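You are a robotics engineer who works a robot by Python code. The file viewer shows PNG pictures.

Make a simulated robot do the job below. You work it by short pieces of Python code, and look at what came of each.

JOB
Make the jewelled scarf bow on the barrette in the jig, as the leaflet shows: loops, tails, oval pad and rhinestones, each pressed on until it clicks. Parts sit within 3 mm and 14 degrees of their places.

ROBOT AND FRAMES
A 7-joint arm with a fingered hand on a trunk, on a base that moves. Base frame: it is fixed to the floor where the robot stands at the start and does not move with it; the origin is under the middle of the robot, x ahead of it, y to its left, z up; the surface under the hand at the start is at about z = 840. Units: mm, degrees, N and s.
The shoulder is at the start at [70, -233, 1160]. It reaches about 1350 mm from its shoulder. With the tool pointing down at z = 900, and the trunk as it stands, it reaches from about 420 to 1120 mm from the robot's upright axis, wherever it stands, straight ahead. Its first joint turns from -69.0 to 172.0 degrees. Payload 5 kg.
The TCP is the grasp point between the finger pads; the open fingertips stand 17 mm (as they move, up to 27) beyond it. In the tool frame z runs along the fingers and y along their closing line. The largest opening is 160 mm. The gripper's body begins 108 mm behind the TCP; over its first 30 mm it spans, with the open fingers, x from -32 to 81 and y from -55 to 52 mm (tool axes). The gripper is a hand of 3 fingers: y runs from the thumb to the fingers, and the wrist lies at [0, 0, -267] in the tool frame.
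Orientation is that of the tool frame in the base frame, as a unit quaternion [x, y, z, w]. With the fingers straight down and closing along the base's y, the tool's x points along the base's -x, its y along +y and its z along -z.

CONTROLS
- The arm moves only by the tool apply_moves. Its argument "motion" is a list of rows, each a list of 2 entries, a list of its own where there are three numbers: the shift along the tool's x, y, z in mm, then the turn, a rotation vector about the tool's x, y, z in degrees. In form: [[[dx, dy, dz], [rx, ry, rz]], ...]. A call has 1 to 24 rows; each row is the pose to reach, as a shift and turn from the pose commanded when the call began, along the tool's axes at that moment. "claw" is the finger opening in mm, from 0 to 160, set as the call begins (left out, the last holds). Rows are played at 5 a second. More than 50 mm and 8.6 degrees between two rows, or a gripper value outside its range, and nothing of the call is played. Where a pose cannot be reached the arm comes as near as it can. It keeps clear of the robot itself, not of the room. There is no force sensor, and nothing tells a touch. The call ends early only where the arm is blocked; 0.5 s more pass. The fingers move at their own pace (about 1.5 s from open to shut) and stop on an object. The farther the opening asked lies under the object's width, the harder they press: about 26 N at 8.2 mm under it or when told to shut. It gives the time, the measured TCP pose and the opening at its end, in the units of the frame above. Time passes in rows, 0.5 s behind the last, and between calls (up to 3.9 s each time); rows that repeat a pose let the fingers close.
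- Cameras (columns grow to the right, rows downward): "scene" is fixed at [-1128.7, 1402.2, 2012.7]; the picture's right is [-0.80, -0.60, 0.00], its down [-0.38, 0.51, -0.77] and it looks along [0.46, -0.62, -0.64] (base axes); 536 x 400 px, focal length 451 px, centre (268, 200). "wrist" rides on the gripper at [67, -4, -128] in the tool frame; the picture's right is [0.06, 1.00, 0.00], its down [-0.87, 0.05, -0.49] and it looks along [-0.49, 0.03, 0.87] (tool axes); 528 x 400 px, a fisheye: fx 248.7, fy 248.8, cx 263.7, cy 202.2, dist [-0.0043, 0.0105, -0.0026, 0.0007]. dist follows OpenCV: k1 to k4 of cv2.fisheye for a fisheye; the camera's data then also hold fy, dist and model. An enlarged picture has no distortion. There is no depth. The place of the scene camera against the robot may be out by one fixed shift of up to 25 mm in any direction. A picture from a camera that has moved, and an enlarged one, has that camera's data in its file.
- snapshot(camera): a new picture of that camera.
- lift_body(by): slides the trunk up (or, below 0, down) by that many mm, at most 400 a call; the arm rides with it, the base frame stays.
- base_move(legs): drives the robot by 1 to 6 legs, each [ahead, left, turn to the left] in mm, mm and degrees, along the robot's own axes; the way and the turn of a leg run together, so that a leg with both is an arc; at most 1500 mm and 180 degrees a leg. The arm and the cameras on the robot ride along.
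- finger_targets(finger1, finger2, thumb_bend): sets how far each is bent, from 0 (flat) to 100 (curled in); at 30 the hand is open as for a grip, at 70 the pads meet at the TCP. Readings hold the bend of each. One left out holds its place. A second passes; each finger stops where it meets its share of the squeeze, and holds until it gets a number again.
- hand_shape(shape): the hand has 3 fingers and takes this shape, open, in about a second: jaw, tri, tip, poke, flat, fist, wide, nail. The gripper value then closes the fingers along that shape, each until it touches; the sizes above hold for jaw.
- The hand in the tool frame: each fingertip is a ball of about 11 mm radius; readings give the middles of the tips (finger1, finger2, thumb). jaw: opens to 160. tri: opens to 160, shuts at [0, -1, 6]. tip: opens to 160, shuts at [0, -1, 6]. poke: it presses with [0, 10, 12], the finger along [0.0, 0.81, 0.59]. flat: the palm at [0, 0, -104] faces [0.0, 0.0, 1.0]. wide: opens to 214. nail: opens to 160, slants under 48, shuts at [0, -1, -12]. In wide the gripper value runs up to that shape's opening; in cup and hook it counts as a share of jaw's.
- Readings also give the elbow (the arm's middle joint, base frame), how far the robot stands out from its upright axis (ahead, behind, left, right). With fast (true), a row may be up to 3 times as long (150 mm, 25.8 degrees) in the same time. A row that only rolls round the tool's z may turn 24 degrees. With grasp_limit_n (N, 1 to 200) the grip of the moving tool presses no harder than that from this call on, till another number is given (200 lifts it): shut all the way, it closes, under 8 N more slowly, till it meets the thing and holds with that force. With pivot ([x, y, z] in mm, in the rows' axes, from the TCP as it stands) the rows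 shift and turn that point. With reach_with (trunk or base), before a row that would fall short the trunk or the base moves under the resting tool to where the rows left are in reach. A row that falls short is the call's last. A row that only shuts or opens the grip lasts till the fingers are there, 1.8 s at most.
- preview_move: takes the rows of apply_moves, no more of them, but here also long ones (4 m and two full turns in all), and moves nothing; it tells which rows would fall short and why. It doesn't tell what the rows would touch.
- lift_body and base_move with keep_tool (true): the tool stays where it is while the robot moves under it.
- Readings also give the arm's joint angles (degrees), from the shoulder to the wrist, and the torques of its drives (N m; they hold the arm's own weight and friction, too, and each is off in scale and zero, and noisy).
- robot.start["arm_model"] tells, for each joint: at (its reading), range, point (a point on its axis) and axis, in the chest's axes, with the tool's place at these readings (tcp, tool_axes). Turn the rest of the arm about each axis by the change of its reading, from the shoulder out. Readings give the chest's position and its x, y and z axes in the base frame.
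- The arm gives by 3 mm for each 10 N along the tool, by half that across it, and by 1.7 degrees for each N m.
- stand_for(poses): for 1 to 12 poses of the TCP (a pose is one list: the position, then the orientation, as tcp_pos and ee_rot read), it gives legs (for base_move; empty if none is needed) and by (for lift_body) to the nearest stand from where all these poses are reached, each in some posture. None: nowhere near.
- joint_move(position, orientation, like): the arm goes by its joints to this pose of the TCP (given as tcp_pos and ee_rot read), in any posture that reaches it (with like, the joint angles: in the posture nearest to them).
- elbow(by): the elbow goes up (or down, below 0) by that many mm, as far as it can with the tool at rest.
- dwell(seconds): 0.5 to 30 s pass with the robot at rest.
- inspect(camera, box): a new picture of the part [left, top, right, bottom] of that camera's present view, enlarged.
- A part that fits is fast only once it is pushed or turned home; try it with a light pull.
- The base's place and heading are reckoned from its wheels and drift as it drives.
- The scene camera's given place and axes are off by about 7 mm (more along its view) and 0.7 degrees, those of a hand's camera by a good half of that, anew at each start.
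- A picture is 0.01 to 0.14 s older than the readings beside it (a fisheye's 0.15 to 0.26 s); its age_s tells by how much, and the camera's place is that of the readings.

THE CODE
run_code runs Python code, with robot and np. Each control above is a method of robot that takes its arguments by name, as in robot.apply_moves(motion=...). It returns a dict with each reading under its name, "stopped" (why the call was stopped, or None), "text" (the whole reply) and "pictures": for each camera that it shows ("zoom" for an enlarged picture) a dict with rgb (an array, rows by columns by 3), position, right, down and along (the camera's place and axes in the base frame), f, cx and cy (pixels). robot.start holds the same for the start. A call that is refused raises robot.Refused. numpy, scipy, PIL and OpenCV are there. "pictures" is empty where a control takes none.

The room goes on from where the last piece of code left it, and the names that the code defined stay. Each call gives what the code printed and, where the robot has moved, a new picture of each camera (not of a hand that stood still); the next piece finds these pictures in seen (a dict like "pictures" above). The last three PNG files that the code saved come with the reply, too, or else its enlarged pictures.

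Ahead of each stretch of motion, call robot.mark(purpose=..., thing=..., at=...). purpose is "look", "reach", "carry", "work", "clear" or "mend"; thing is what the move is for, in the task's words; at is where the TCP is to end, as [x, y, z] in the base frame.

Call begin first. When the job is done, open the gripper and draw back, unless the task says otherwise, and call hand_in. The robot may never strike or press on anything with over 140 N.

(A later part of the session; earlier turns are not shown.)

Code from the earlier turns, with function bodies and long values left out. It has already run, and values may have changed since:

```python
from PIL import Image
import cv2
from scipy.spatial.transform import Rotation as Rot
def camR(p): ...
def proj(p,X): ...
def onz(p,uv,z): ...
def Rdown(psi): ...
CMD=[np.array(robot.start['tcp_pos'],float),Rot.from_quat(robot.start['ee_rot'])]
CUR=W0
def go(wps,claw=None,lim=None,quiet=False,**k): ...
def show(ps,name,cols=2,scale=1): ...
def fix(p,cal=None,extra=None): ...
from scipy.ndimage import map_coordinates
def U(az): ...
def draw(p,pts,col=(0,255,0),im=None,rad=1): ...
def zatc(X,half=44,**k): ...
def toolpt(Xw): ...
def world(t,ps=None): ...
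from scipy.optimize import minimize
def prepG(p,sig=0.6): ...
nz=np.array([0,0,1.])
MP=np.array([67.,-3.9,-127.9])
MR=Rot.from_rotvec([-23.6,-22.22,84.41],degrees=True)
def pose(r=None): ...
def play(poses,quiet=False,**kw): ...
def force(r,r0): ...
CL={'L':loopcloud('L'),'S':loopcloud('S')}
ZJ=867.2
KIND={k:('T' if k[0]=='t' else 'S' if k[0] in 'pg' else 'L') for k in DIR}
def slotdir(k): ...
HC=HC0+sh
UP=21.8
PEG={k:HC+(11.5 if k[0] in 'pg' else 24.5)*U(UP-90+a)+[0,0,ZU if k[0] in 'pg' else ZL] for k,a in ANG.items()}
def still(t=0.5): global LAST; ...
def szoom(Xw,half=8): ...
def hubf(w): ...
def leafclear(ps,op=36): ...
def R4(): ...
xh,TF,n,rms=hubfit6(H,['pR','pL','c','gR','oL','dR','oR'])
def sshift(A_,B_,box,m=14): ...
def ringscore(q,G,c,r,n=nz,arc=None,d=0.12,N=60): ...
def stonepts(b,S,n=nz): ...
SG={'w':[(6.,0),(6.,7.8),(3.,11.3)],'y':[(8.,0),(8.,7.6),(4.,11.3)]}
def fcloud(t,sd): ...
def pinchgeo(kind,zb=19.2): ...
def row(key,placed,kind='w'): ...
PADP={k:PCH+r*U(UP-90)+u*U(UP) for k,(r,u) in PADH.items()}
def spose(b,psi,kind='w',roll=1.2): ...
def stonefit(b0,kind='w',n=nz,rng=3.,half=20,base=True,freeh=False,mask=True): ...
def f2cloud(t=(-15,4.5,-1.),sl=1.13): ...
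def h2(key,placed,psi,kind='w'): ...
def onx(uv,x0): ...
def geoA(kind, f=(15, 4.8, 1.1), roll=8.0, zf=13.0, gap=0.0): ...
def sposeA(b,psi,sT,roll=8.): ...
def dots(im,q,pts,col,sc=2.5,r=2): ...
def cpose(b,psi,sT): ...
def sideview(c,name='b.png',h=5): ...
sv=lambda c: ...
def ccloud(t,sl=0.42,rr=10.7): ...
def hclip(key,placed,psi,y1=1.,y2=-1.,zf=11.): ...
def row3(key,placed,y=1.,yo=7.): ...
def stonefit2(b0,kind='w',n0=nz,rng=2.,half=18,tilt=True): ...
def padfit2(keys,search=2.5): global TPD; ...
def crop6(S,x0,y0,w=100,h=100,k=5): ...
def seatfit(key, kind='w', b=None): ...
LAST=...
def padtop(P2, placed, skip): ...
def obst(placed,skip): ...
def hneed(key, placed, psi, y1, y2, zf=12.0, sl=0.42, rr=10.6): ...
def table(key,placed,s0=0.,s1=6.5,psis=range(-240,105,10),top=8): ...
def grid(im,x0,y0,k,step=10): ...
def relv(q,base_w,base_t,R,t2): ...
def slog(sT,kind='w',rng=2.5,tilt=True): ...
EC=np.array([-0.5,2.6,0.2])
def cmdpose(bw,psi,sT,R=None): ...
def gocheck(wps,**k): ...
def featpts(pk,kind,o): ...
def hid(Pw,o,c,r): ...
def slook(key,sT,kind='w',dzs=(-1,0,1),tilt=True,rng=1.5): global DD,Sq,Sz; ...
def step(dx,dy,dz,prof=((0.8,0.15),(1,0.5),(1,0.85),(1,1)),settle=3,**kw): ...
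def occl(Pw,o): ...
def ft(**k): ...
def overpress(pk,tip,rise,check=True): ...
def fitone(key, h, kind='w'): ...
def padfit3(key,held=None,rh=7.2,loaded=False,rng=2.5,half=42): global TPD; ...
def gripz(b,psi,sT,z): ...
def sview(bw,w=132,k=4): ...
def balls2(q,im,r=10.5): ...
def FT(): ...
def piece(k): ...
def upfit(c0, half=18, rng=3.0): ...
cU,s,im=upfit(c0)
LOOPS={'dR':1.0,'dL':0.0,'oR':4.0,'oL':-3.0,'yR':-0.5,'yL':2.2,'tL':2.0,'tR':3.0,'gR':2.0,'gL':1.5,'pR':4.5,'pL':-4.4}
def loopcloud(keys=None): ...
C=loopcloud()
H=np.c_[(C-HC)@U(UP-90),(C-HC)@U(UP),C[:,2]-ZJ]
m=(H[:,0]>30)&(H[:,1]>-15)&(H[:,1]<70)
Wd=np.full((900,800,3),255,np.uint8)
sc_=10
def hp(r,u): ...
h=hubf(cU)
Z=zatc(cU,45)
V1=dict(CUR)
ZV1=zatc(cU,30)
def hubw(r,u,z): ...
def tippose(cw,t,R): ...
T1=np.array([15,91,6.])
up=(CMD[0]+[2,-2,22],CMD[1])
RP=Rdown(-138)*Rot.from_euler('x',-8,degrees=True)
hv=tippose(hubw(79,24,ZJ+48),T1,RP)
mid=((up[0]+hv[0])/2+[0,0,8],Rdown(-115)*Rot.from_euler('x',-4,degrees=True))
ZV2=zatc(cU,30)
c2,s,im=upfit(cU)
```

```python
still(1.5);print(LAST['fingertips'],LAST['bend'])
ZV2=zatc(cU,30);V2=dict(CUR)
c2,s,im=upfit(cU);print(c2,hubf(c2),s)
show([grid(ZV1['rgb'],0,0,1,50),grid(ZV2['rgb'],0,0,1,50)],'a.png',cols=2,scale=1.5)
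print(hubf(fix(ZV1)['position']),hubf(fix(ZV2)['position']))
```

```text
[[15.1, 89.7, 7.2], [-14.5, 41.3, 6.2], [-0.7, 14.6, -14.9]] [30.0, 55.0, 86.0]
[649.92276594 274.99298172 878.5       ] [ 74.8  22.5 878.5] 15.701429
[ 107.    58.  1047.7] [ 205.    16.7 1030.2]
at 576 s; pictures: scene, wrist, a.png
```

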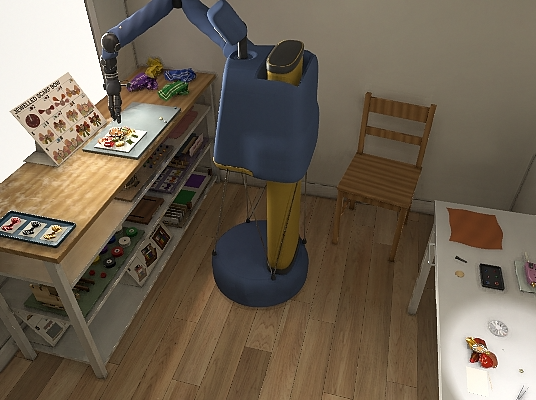

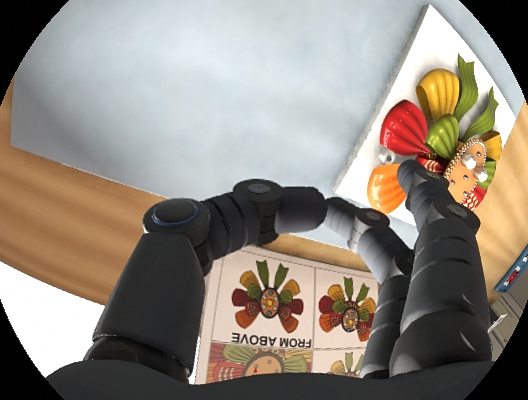

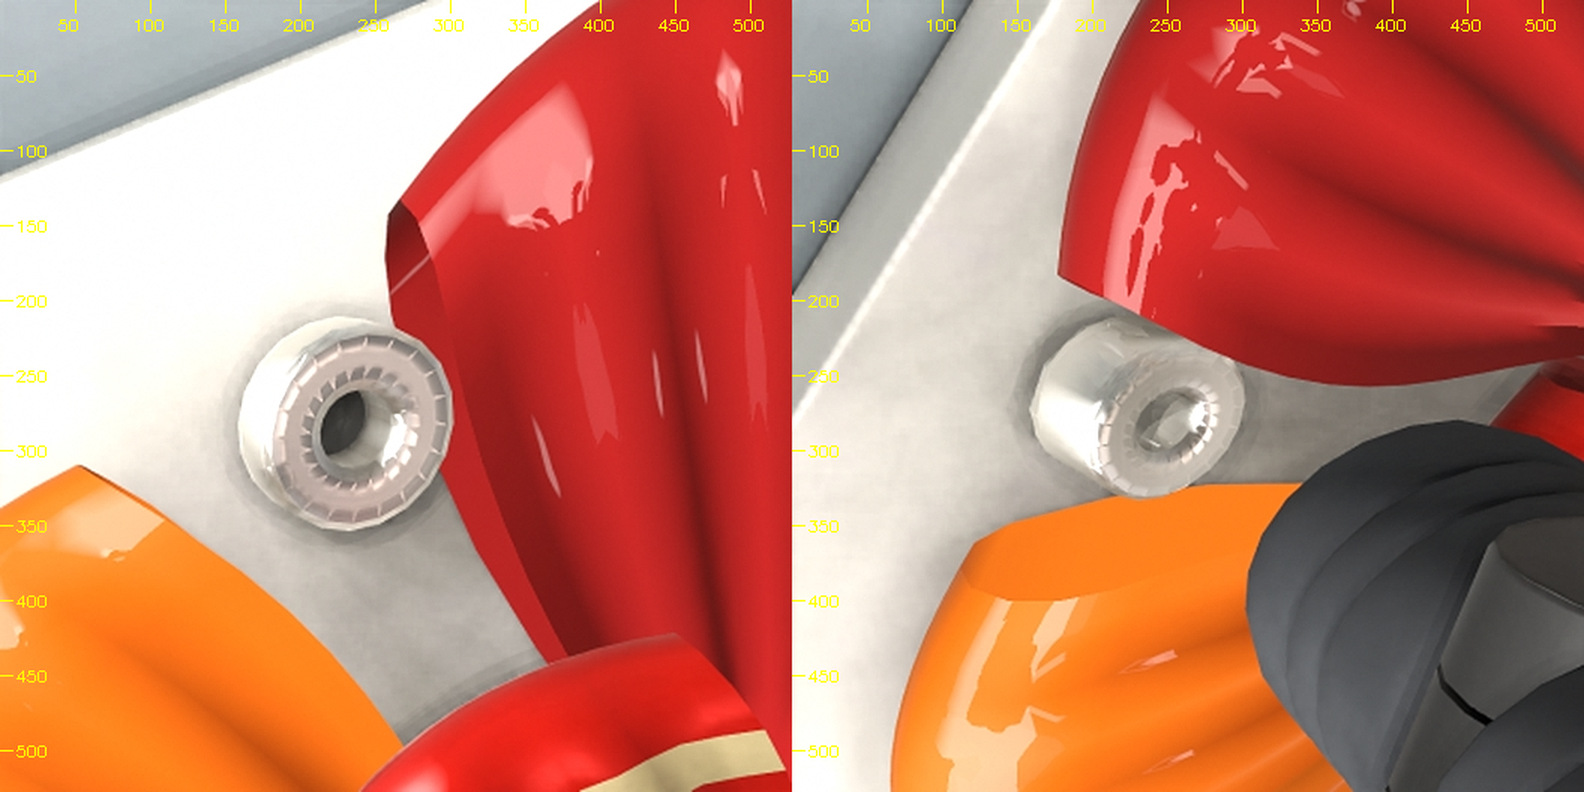

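```python
q1=fix(ZV1);q2=dict(fix(ZV2));q2['position']=q2['position']+(cU-c2)
def densify(pts,n=300):
    pts=np.array(pts,float);s=np.r_[0,np.cumsum(np.linalg.norm(np.diff(pts,axis=0),axis=1))];t=np.linspace(0,s[-1],n);return np.c_[np.interp(t,s,pts[:,0]),np.interp(t,s,pts[:,1])]
def edge3(p1,p2):
    D2=densify(p2);out=[]
    for uv in p1:
        zs=np.arange(4,22,0.05);X=np.array([onz(q1,uv,ZJ+z) for z in zs]);pr=proj(q2,X);d=np.linalg.norm(pr[:,None]-D2[None],axis=2).min(1);i=d.argmin();out.append(np.r_[hubf(X[i])[:2],zs[i],d[i]])
    return np.array(out)
ER=edge3([(277,143),(285,165),(293,190),(299,215),(306,250),(313,280),(323,310),(337,345),(355,380),(375,415)],[(178,183),(205,197),(235,212),(270,232),(300,244),(340,253),(385,257),(430,255),(470,248)])
EO=edge3([(60,313),(85,326),(110,346),(150,375),(190,408),(230,448)],[(113,378),(125,393),(150,399),(180,400),(220,394),(260,384),(300,371)])
print(np.round(ER,1));print(np.round(EO,1));print(hubf(cU))
print('jig edge',[hubf(onz(q1,uv,ZJ)) for uv in ((5,118),(150,58),(280,3))],[hubf(onz(q2,uv,ZJ)) for uv in ((3,280),(100,135),(190,3))])
```

```text
[[86.6 17.2 11.2  0.2]
 [84.8 17.3 12.8  0.1]
 [82.8 17.4 14.5  0.2]
 [80.7 17.5 15.4  0.1]
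 [77.5 17.4 15.   0.1]
 [74.6 17.1 14.3  0.2]
 [71.7 16.7 14.   0.3]
 [68.1 15.9 13.5  0.3]
 [64.3 14.8 13.2  0.3]
 [60.2 13.4 12.4  0.2]]
[[79.4 39.3  9.8  0.1]
 [78.1 37.8 13.5  0. ]
 [75.7 36.2 14.6  0.2]
 [72.  33.4 15.3  0.2]
 [67.7 30.4 14.8  0.3]
 [61.8 27.  11.4 24.8]]
[ 75.9  23.  878.5]
jig edge [array([ 96.6,  38.6, 867.2]), array([ 96.6,  24.3, 867.2]), array([ 96.6,  11.8, 867.2])] [array([ 95.9,  34.4, 867.2]), array([ 95.1,  16.1, 867.2]), array([9.430e+01, 7.000e-01, 8.672e+02])]
at 576 s; pictures: none, as the robot has not moved
```

```python
def posefrom(pic):
    R=Rot.from_matrix(camR(pic))*MR.inv();return pic['position']-R.apply(MP),R
def toolray(pic,Xw):
    p,R=posefrom(pic);o=R.inv().apply(fix(pic)['position']-p);x=R.inv().apply(Xw-p);return o,(x-o)/np.linalg.norm(x-o)
def cmdray(pic,Xw,cmd):
    o,d=toolray(pic,Xw);return cmd[0]+EC+cmd[1].apply(o),cmd[1].apply(d)
hovUR=cmdpose(PADP['UR']+[0,0,4.2],-92.,np.array([-0.4,72.9,16.3]))
rays=[cmdray(V1,cU,hovUR),cmdray(V2,c2,(CMD[0],CMD[1]))]
for o,d in rays:print([hubf(o+d*(z-o[2])/d[2]) for z in (877.5,878.5,879.5)])
A_=sum(np.eye(3)-np.outer(d,d) for o,d in rays);B_=sum((np.eye(3)-np.outer(d,d))@o for o,d in rays);print(hubf(np.linalg.solve(A_,B_)))
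p=zatc(world([15,91,6]),22);q=fix(p);BEND=[30,55];show([balls2(q,p['rgb'].copy())],'a.png')
```

```text
[array([ 75.7,  21.9, 877.5]), array([ 75.9,  22.1, 878.5]), array([ 76. ,  22.3, 879.5])]
[array([ 72.7,  23.1, 877.5]), array([ 73.6,  23. , 878.5]), array([ 74.4,  23. , 879.5])]
[ 76.5  22.9 882. ]
at 576 s; pictures: a.png
```

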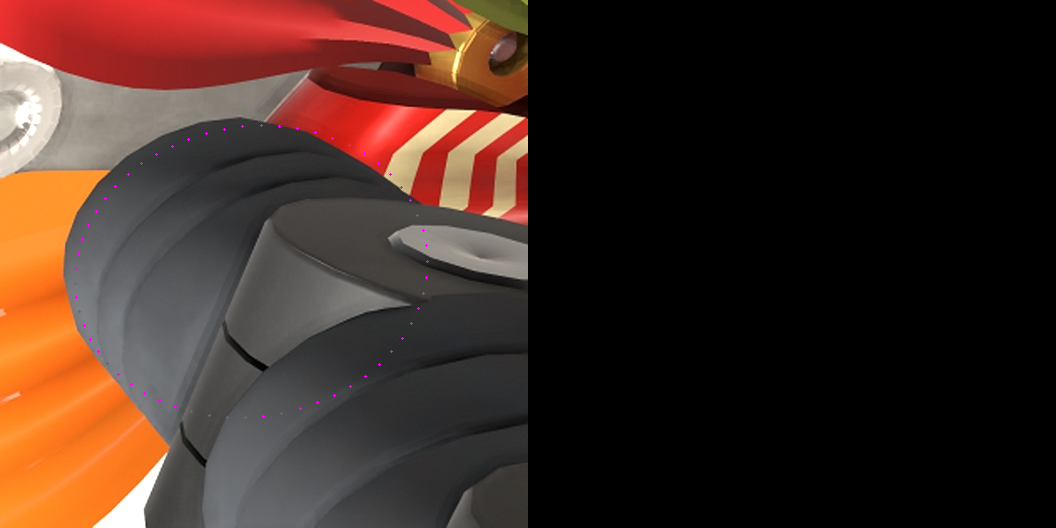

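```python
T1=np.array([15.1,90.3,6.8])
tg=tippose(hubw(78.1,26.6,892.3),T1,RP)
r=go([((CMD[0]+tg[0])/2*[0,0,1]+np.r_[tg[0][:2],0],RP),tg],v=10,lim=30);still(0.8);print(LAST['fingertips']);r0=LAST
def cmdw(t):return CMD[0]+EC+CMD[1].apply(t)
def fromcmd(w):return world(CMD[1].inv().apply(np.array(w)-CMD[0]-EC))
c3,s,im=upfit(fromcmd(hubw(74.5,23,879.6)));print(hubf(cmdw(toolpt(c3))),s,hubf(cmdw(T1)))
p=zatc(c3+[0,0,4],24);show([im,balls2(fix(p),p['rgb'].copy()),szoom(c3+[0,0,15],8)['rgb']],'a.png',cols=3)
```

```text
t 577.1 tcp [725.7 217.2 885.9] psi -138.1 err [-1.4  3.4 -0.4] rot err [-0.06 -0.15  0.03] w 63.8 stop None
  tips [[15.1, 89.7, 7.2], [-14.5, 41.3, 6.2], [0.1, 15.7, -15.8]] bend [30.0, 55.0, 87.0]
  q [117.5, 26.3, -120.3, 103.6, -60.4, 24.0, 56.8] tq [49.09, -0.5, 15.36, -6.35, 0.24, 0.0, 0.24]
[[15.1, 89.7, 7.2], [-14.5, 41.3, 6.2], [-0.7, 16.6, -17.0]]
[ 76.1  23.  879.6] 12.109774 [ 78.1  26.6 892.3]
at 578 s; pictures: scene, wrist, a.png
```

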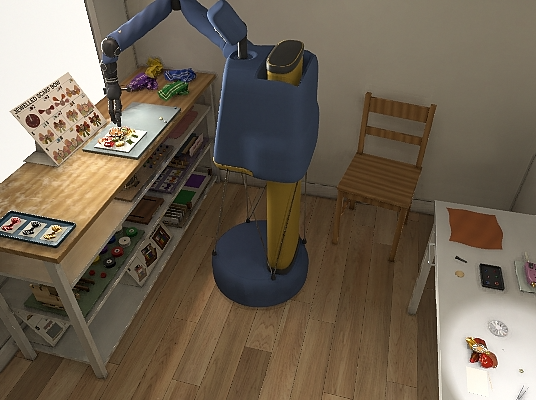

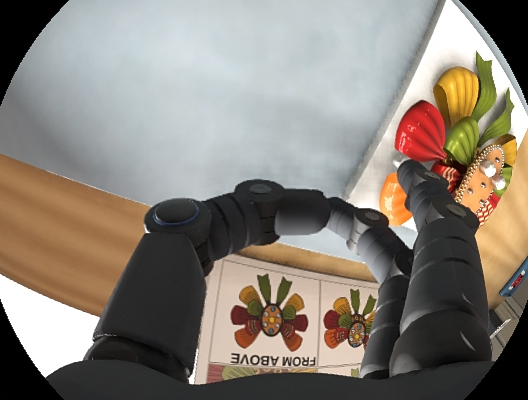

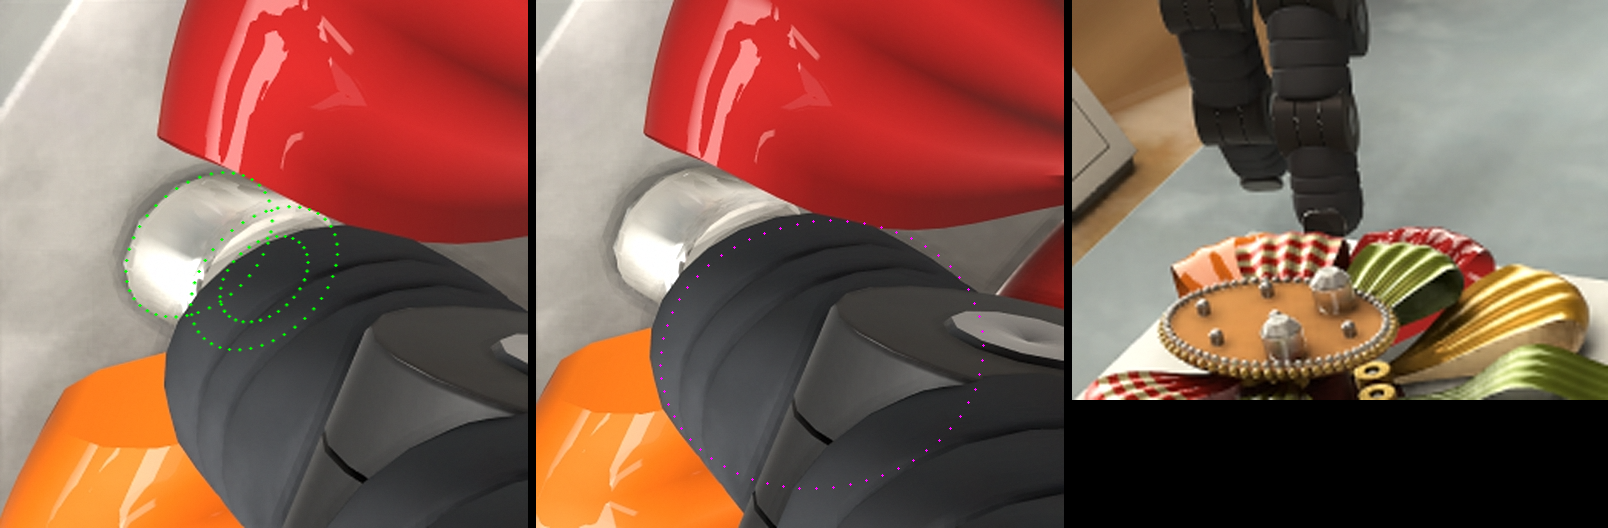

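```python
def hubpath(pts,t,R,settle=3,**kw):
    rows=[tippose(hubw(*p),t,R) for p in pts];rows+=[(rows[-1][0]+[0,0,0.002*(i+1)],R) for i in range(settle)];return play(rows,**kw)
robot.mark(purpose='mend',thing='third white rhinestone: roll it out from between the loops',at=list(np.round(tippose(hubw(92,33.6,889),T1,RP)[0],1)))
d=np.array([np.cos(np.radians(30)),np.sin(np.radians(30))]);s0=np.array([79.7,26.6])
pts=[(*s0,891.5),(*s0,890.2),(*s0,889.0)]+[(*(s0+d*k),888.9) for k in (1,2.5,4,5.5,7)]
r=hubpath(pts,T1,RP);print(force(r,r0))
p=zatc(c3+[0,0,0],24);show([p['rgb'],zatc(c3,50)['rgb']],'a.png',cols=3)
```

```text
t 580.6 tcp [732.6 211.2 884. ] psi -138.1 err [-0.6  3.2  1.1] rot err [-0.06 -0.15  0.03] w 65.8 stop None
  tips [[15.0, 91.5, 5.7], [-14.5, 41.3, 6.2], [0.2, 19.2, -27.1]] bend [30.0, 55.0, 86.0]
  q [117.3, 26.8, -120.6, 103.3, -60.5, 23.8, 55.9] tq [48.79, -0.68, 15.5, -8.29, 0.05, 0.25, 0.05]
[-0.6  0.5 -1.3]
at 581 s; pictures: scene, wrist, a.png
```

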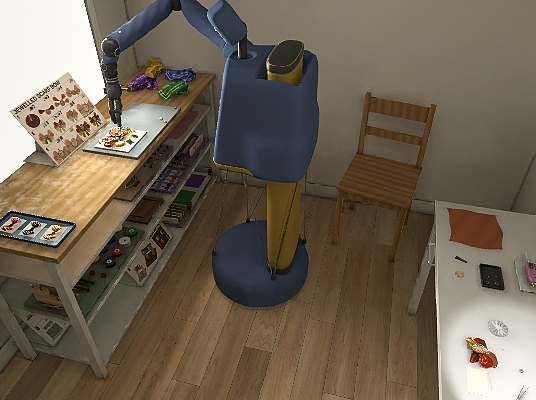

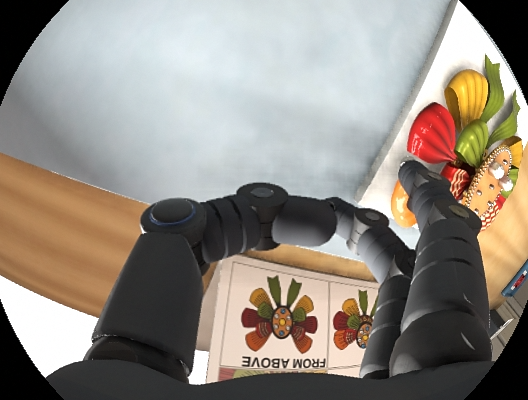

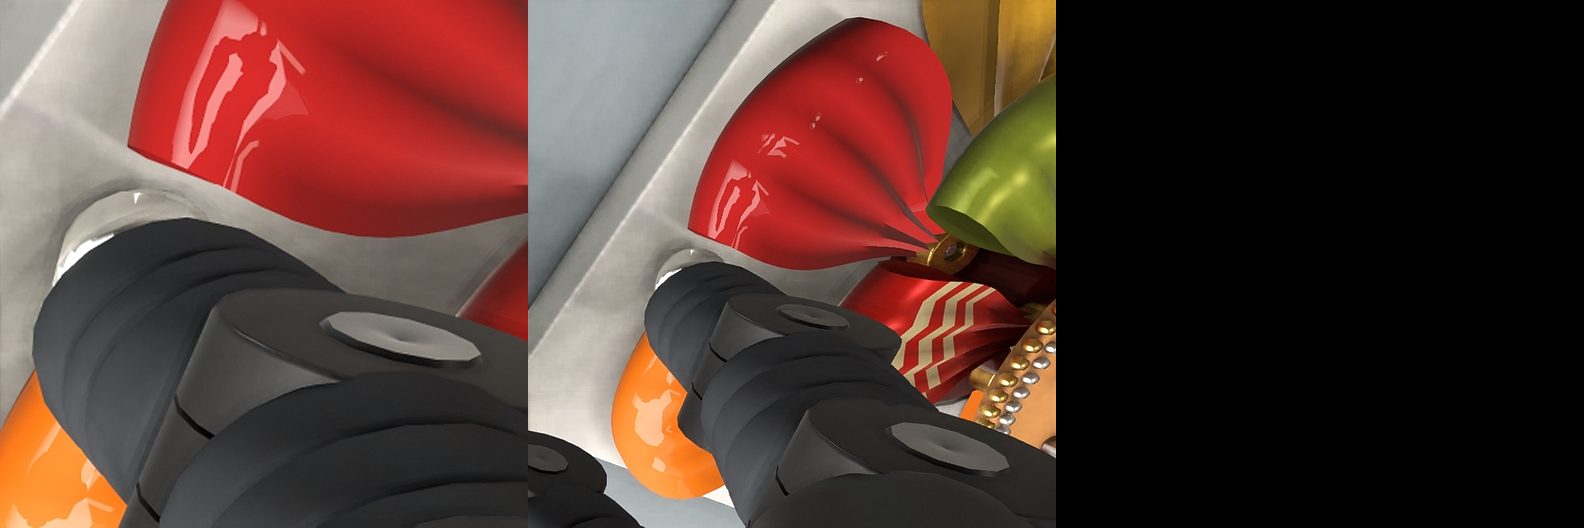

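```python
pts=[(*(s0+d*k),888.7) for k in (8.5,10,11.5,13,15,17)]+[(*(s0+d*19),892),(*(s0+d*17),900),(*(s0+d*8),906),(*(s0+d*0),908)]
r=hubpath(pts,T1,RP);print(force(r,r0))
X=fromcmd(hubw(85,28,874));p=zatc(X,24);show([p['rgb'],zatc(X,50)['rgb'],szoom(X,8)['rgb']],'a.png',cols=3)
```

```text
t 583.7 tcp [726.4 215.5 901. ] psi -138.1 err [-1.3  3.2 -1. ] rot err [-0.06 -0.15  0.03] w 66.9 stop None
  tips [[15.0, 91.5, 5.7], [-14.5, 41.3, 6.2], [0.0, 18.3, -26.9]] bend [30.0, 55.0, 87.0]
  q [118.7, 26.5, -120.1, 103.6, -60.9, 25.1, 56.7] tq [47.26, -1.13, 16.42, -6.37, -0.01, 0.21, 0.11]
[0.  0.  0.4]
at 584 s; pictures: scene, wrist, a.png
```

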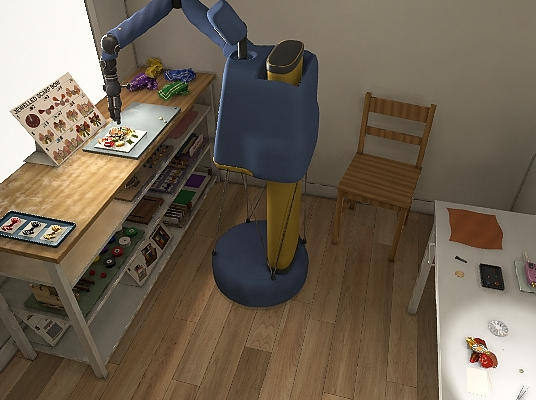

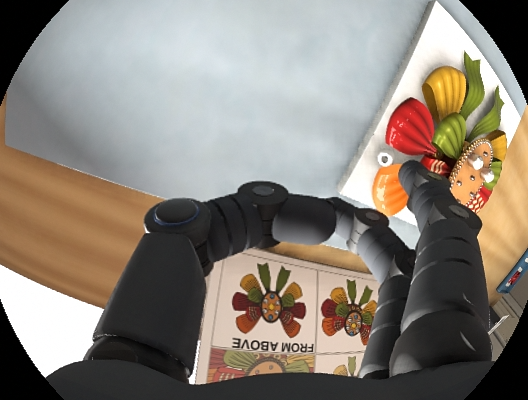

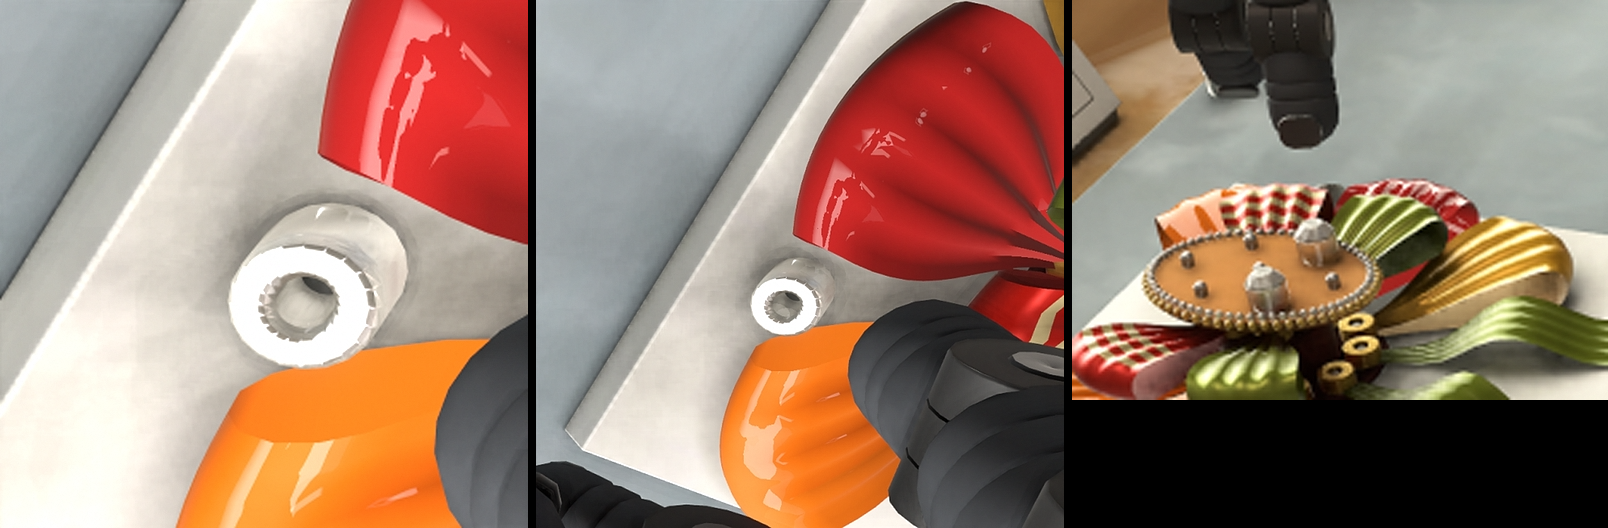

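```python
def restpose(xy,az,th,zs,kind='w'):
    # th: how far the base's outward normal is turned from straight up, toward the base-frame azimuth az; xy: the base's middle
    m=np.sin(np.radians(th))*U(az)+np.cos(np.radians(th))*nz;n=-m;P_=stonepts(np.zeros(3),SG[kind],n);return np.r_[xy,zs-P_[:,2].min()],n
def edgepts(c,n,o,kind='w'):
    S=SG[kind];Q=Rot.align_vectors([n],[nz])[0];a=np.linspace(0,2*np.pi,72,endpoint=False);D=Q.apply(np.c_[np.cos(a),np.sin(a),0*a]);v=o-c;v/=np.linalg.norm(v);vl=v-n*(v@n);vl/=np.linalg.norm(vl);w=np.cross(n,vl);r=S[0][0]
    if v@n<0:parts=[(D*(r-.2),D,1.),(D[::2]*3.45,D[::2],.7),(D[D@vl>0.1]*r+n*S[1][1],D[D@vl>0.1],1.2)]
    else:parts=[(D[D@vl>0.1]*(r-.08)+n*.25,D[D@vl>0.1],1.2),(D*(r-.2)+n*S[1][1],D,.8),(D[::2]*(S[2][0]-.1)+n*S[2][1],D[::2],1.)]
    hs=np.linspace(.8,7.2,10)
    for sg in(1,-1):parts.append((np.outer(hs,n)+sg*w*(r-.06),np.tile(sg*w,(10,1)),1.5))
    return c+np.vstack([x[0] for x in parts]),np.vstack([x[1] for x in parts]),np.concatenate([[x[2]]*len(x[0]) for x in parts])
def restfit(X,zs,ths,azs,kind='w',rng=5,half=20,free=True):
    p=zatc(X,half);q=fix(p);o=q['position']
    def sc(G,x,d):
        c,n=restpose(x[:2],x[2],x[3],zs,kind);P_,N_,W_=edgepts(c,n,o,kind);A_=proj(q,P_+N_*d);B_=proj(q,P_-N_*d)
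        df=np.array([map_coordinates(g,[A_[:,1],A_[:,0]],order=1,mode='nearest')-map_coordinates(g,[B_[:,1],B_[:,0]],order=1,mode='nearest') for g in G])
        return (W_*np.sqrt(np.minimum(np.linalg.norm(df,axis=0),50)+1)).sum()/W_.sum()
    G=prepG(p,4);g=np.arange(-rng,rng+.1,0.7);cand=sorted([(sc(G,(X[0]+u,X[1]+v,a,t),0.5),(X[0]+u,X[1]+v,a,t)) for t in ths for a in azs for u in g for v in g],reverse=True)[:4];best=None
    for _,x0 in cand:
        x=np.array(x0,float)
        for sg,d in((2.2,.3),(1.3,.16)):
            G=prepG(p,sg);t0=x[3];s=minimize(lambda y:-sc(G,np.r_[y[:3],y[3] if free else t0],d),x,method='Nelder-Mead',options=dict(initial_simplex=np.vstack([x,x+np.diag([.3,.3,4,3])]),xatol=.03,fatol=1e-3));x=np.r_[s.x[:3],s.x[3] if free else t0]
        if best is None or s.fun<best[0]:best=(s.fun,x)
    x=best[1];c,n=restpose(x[:2],x[2],x[3],zs,kind);print('base',hubf(cmdw(toolpt(c))),'hub azimuth %.0f'%((x[2]-(UP-90)+180)%360-180),'turn %.0f'%x[3],'score %.2f'%-best[0])
    return c,n,x,draw(p,edgepts(c,n,o,kind)[0])
zj=fromcmd(hubw(85,28,868.3))[2]
Xg=onz(fix(p),[303,308],zj+9.6) if False else None
pz=zatc(X,24);Xg=onz(fix(pz),[303,308],zj+9.6)
c,n,x,im=restfit(Xg,zj,[49],[UP-90+a for a in (20,35,50)],rng=1.5);show([im],'a.png')
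```

```text
base [ 82.   28.3 878.1] hub azimuth 42 turn 48 score 6.78
at 584 s; pictures: a.png
```

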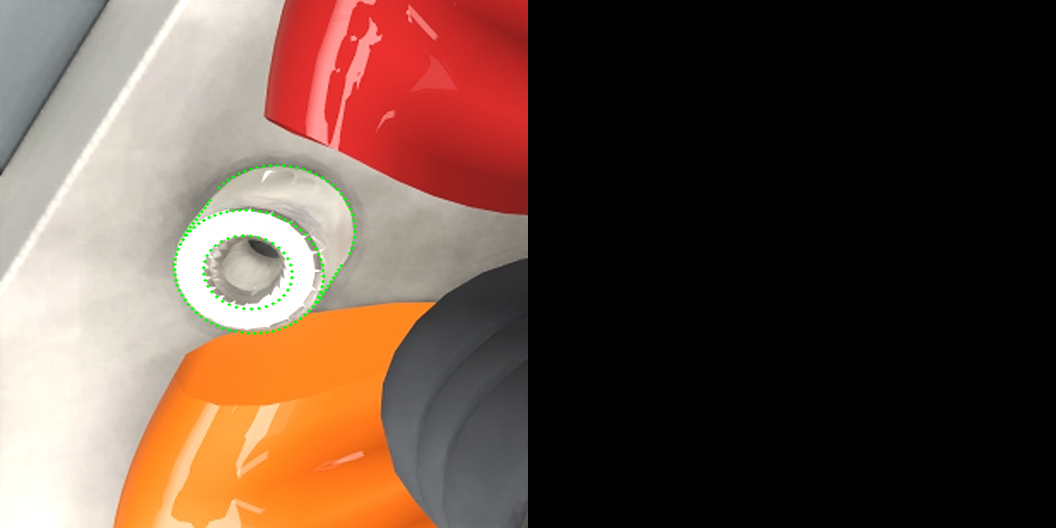

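```python
T1=np.array([15.1,91,6.2]);ZJc=868.3
pts=[(75,25,902),(73.8,24.6,895),(73.8,24.6,ZJc+23.6),(75,24.9,ZJc+23.0),(77,25.6,ZJc+22.8),(79,26.4,ZJc+22.8),(81,27.2,ZJc+22.8),(83,28,ZJc+22.8),(83,28,ZJc+26),(78,26.5,ZJc+30),(75,25.5,ZJc+31)]
r=hubpath(pts,T1,RP);print(force(r,r0))
X=fromcmd(hubw(86,31,874));pz=zatc(X,24);show([grid(pz['rgb'],0,0,1,50),zatc(X,50)['rgb']],'a.png',cols=3)
```

```text
t 587.0 tcp [724.8 218.6 892.9] psi -138.1 err [-0.5  2.8  0.3] rot err [-0.06 -0.15  0.03] w 65.2 stop None
  tips [[15.0, 91.5, 5.7], [-14.5, 41.3, 6.2], [-0.3, 18.0, -24.2]] bend [30.0, 55.0, 89.0]
  q [117.8, 26.3, -119.6, 103.6, -61.0, 24.3, 56.9] tq [48.81, -1.17, 16.69, -7.69, 0.11, 0.31, 0.0]
[-0.1  0.  -1.7]
at 587 s; pictures: scene, wrist, a.png
```

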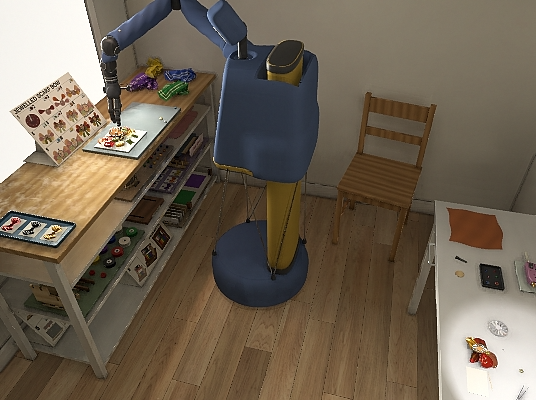

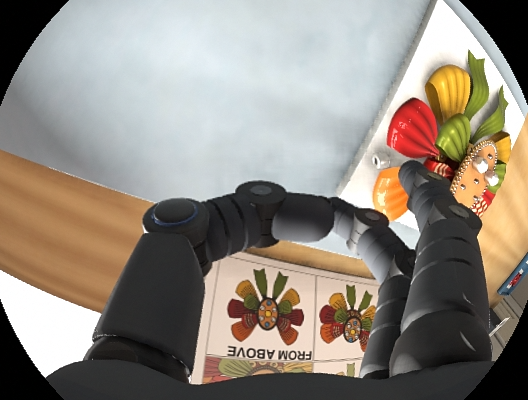

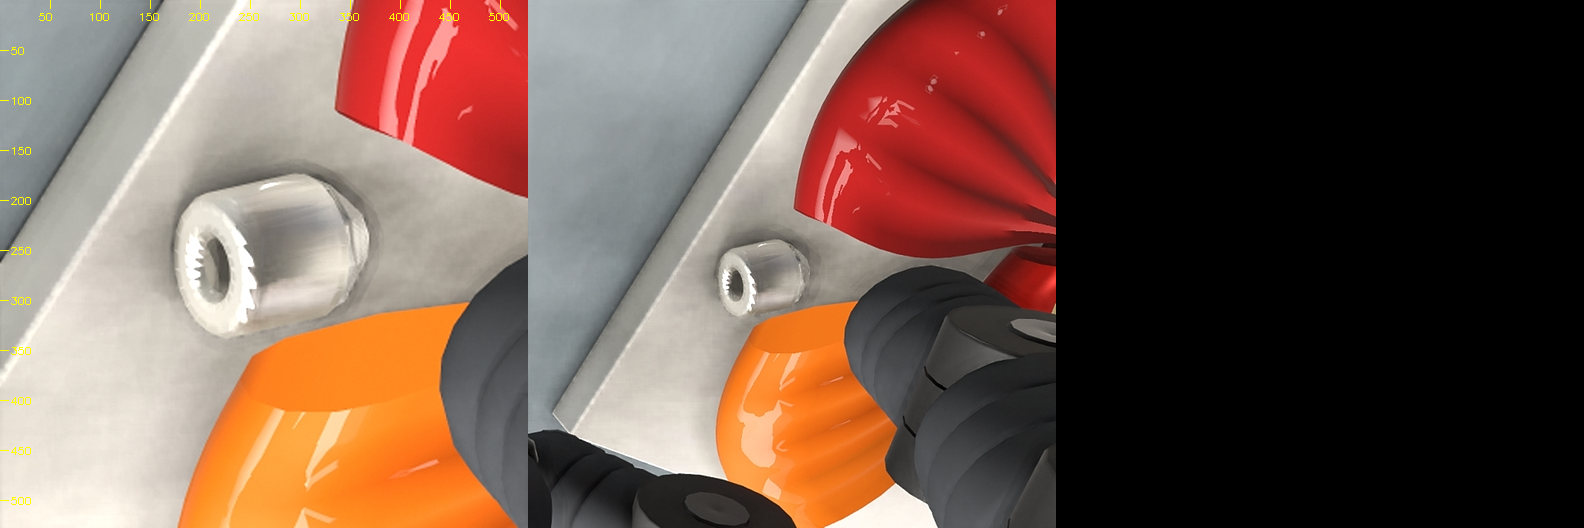

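```python
zj=fromcmd(hubw(85,28,ZJc))[2];Xg=onz(fix(pz),[213,264],zj+6)
c,n,x,im=restfit(Xg,zj,[90],[UP-90+a for a in (25,35,45)],rng=1.5);show([im],'a.png')
print('jig edge',[hubf(cmdw(toolpt(onz(fix(pz),uv,zj)))) for uv in ((3,380),(120,185),(228,3))])
print('red corner',hubf(cmdw(toolpt(onz(fix(pz),(336,110),zj+8)))),'orange corner',hubf(cmdw(toolpt(onz(fix(pz),(243,385),zj+9.8)))))
```

```text
base [ 89.1  31.6 874.3] hub azimuth 36 turn 91 score 5.47
jig edge [array([ 96. ,  47.3, 868.3]), array([ 96.6,  29. , 868.3]), array([ 97.2,  13.5, 868.3])]
red corner [ 89.2  17.1 876.3] orange corner [ 83.   38.5 878.1]
at 587 s; pictures: a.png
```

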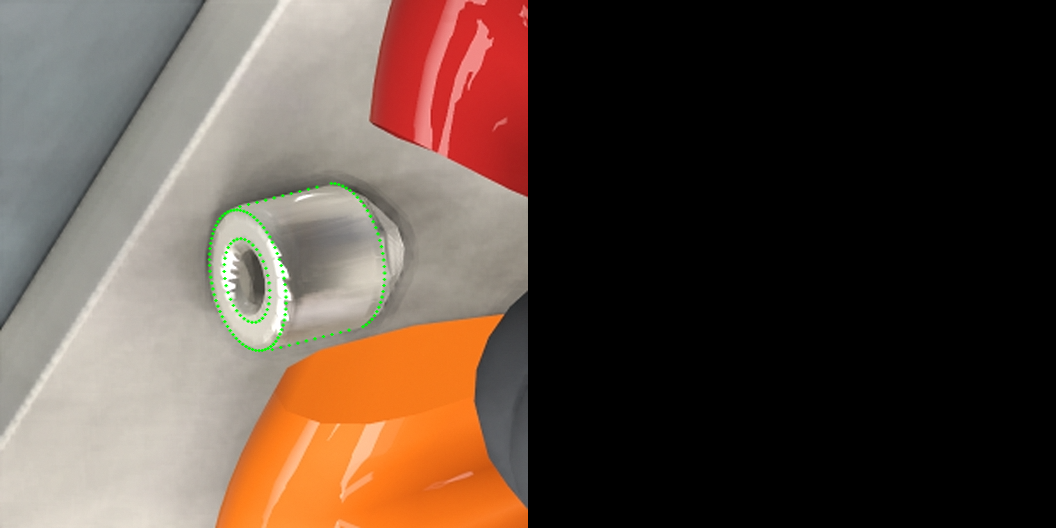

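```python
da=np.array([np.cos(np.radians(36)),np.sin(np.radians(36))]);dl=np.array([-da[1],da[0]]);g0=np.array([89.1,31.6])-7.8*da
def bp(s,l,z):return (*(g0+s*da+l*dl),ZJc+z)
pts=[bp(-6.5,2.2,26),bp(-6,2.0,23),bp(-5.5,1.9,21.9),bp(-4,1.5,21.6),bp(-2.5,1.1,21.5),bp(-1,0.7,21.4),bp(0.5,0.4,21.4),bp(2.2,0.3,21.4),bp(0.5,0.5,21.6),bp(-2,1.2,24)]
print(np.round(pts,1))
r=hubpath(pts,T1,RP);print(force(r,r0))
X=fromcmd(hubw(91,33,874));pz=zatc(X,24);show([grid(pz['rgb'],0,0,1,50),zatc(X,50)['rgb']],'a.png',cols=3)
```

```text
[[ 76.2  25.  894.3]
 [ 76.8  25.1 891.3]
 [ 77.2  25.3 890.2]
 [ 78.7  25.9 889.9]
 [ 80.1  26.4 889.8]
 [ 81.6  27.  889.7]
 [ 83.   27.6 889.7]
 [ 84.4  28.6 889.7]
 [ 82.9  27.7 889.9]
 [ 80.5  26.8 892.3]]
t 590.1 tcp [728.4 215.1 884.7] psi -138.1 err [-0.2  3.9 -0.9] rot err [-0.06 -0.15  0.03] w 65.3 stop None
  tips [[15.0, 91.5, 5.7], [-14.5, 41.3, 6.2], [1.0, 18.4, -24.9]] bend [30.0, 55.0, 90.0]
  q [117.6, 26.5, -120.6, 103.6, -60.2, 24.0, 56.6] tq [47.7, -0.77, 16.69, -5.88, 0.07, 0.11, 0.05]
[-0.1 -0.1 -0. ]
at 590 s; pictures: scene, wrist, a.png
```

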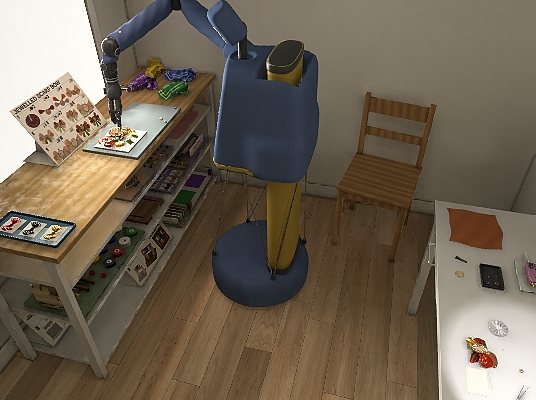

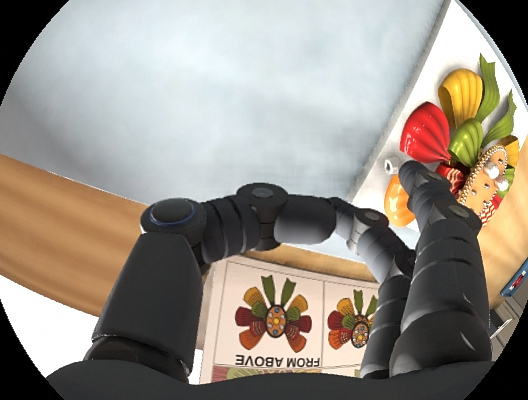

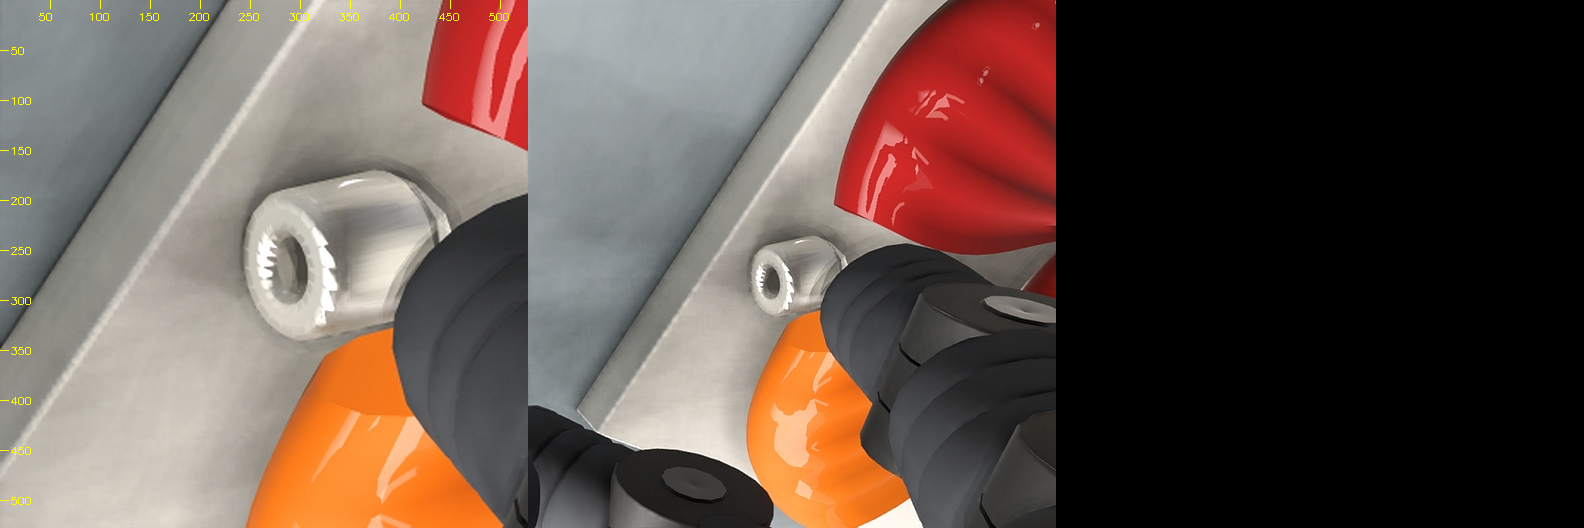

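```python
zj=fromcmd(hubw(85,28,ZJc))[2];Xg=onz(fix(pz),[290,266],zj+6)
c,n,x,im=restfit(Xg,zj,[90],[UP-90+a for a in (25,35,45)],rng=1.5)
print('jig edge',[hubf(cmdw(toolpt(onz(fix(pz),uv,zj)))) for uv in ((3,470),(150,245),(308,3))])
print('red corner',hubf(cmdw(toolpt(onz(fix(pz),(423,103),zj+8)))),'orange corner',hubf(cmdw(toolpt(onz(fix(pz),(312,388),zj+9.8)))))
S=szoom(fromcmd(hubw(81,27,890)),8);q=dict(S)
show([im,crop6(S,168,100,200,200,2.64) if False else S['rgb']],'a.png');print(pose()[0]-CMD[0])
```

```text
base [ 88.   31.4 874.4] hub azimuth 36 turn 89 score 5.66
jig edge [array([ 95.1,  56. , 868.3]), array([ 95.4,  34.5, 868.3]), array([ 95.6,  13.8, 868.3])]
red corner [ 88.2  16.7 876.3] orange corner [ 82.3  38.5 878.1]
[-0.41170753  3.69417692 -1.48393934]
at 590 s; pictures: a.png
```

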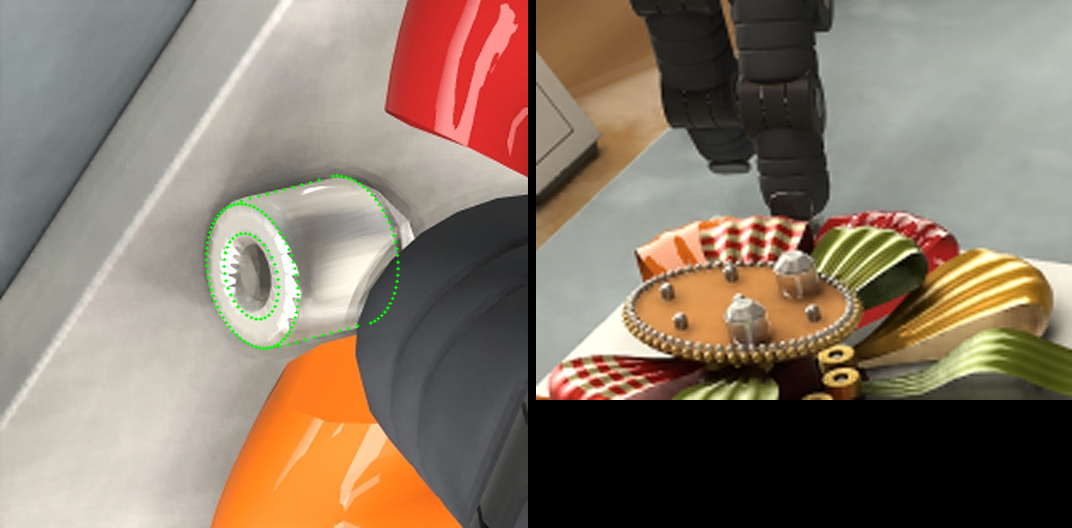

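```python
pts=[bp(-5.5,2.2,23.5),bp(-6.5,2.4,21.8),bp(-6,2.3,20.9),bp(-4.5,1.9,20.7),bp(-3,1.4,20.6),bp(-1.5,1.0,20.6),bp(0,0.6,20.6)]
r=hubpath(pts,T1,RP);print(force(r,r0))
X=fromcmd(hubw(91,33,874));pz=zatc(X,24);show([grid(pz['rgb'],0,0,1,50),zatc(X,50)['rgb']],'a.png',cols=3)
```

```text
t 592.6 tcp [730.5 212.7 881.5] psi -138.0 err [ 0.6  3.  -0.7] rot err [-0.14  0.07  0.05] w 66.2 stop None
  tips [[15.0, 91.5, 5.7], [-14.5, 41.3, 6.2], [-0.1, 19.4, -26.7]] bend [29.0, 55.0, 89.0]
  q [117.4, 26.8, -120.6, 103.5, -60.2, 24.0, 56.2] tq [47.92, -2.02, 14.19, -5.26, -0.14, 0.04, 0.11]
[-0.1  0.5  1.1]
at 593 s; pictures: scene, wrist, a.png
```

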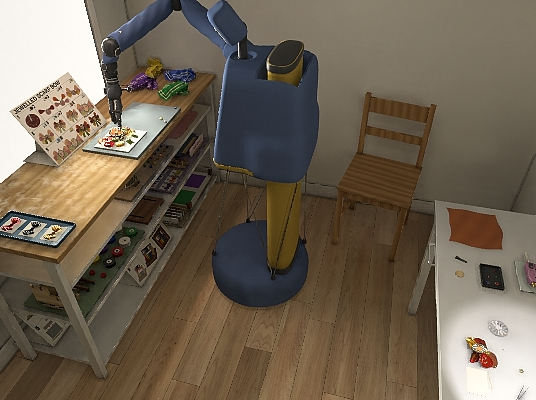

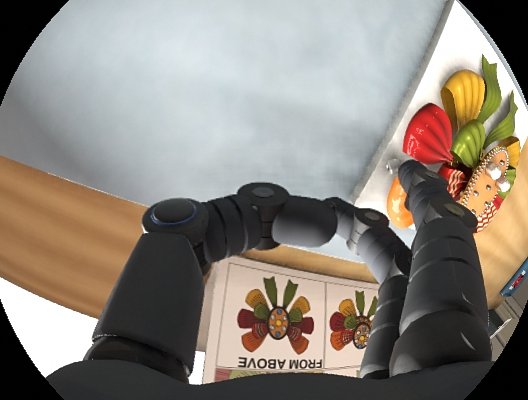

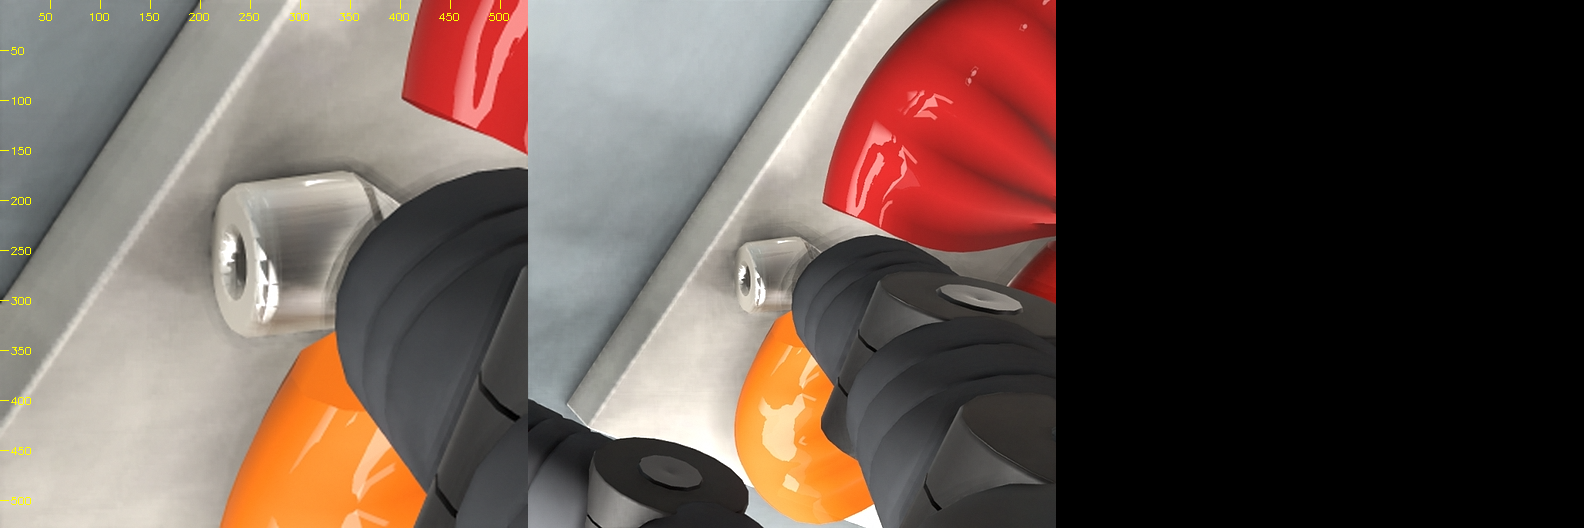

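```python
zj=fromcmd(hubw(85,28,ZJc))[2];Xg=onz(fix(pz),[243,262],zj+6)
c,n,x,im=restfit(Xg,zj,[100,108],[UP-90+a for a in (30,38)],rng=1.5)
pts=[bp(1.6,0.8,20.9),bp(3.2,1.1,21.2),bp(4.9,1.5,21.4),bp(7.1,2.0,21.6),bp(9.1,2.5,21.7)]
r=hubpath(pts,T1,RP);print(force(r,r0))
X=fromcmd(hubw(91,34,874));pz=zatc(X,24);show([im,grid(pz['rgb'],0,0,1,50),zatc(X,50)['rgb']],'a.png',cols=3)
```

```text
base [ 91.2  32.2 874.2] hub azimuth 32 turn 101 score 4.57
t 595.0 tcp [737.3 209.1 884.5] psi -137.9 err [-1.4  2.7  1.2] rot err [-0.2  -0.07 -0.07] w 67.8 stop None
  tips [[14.9, 93.7, 5.3], [-14.5, 41.3, 6.2], [0.4, 19.3, -28.2]] bend [28.0, 55.0, 88.0]
  q [117.4, 26.9, -120.8, 102.7, -60.5, 24.3, 55.2] tq [48.64, -0.67, 15.8, -6.61, -0.09, 0.09, 0.11]
[-0.3  0.7 -0.9]
at 596 s; pictures: scene, wrist, a.png
```

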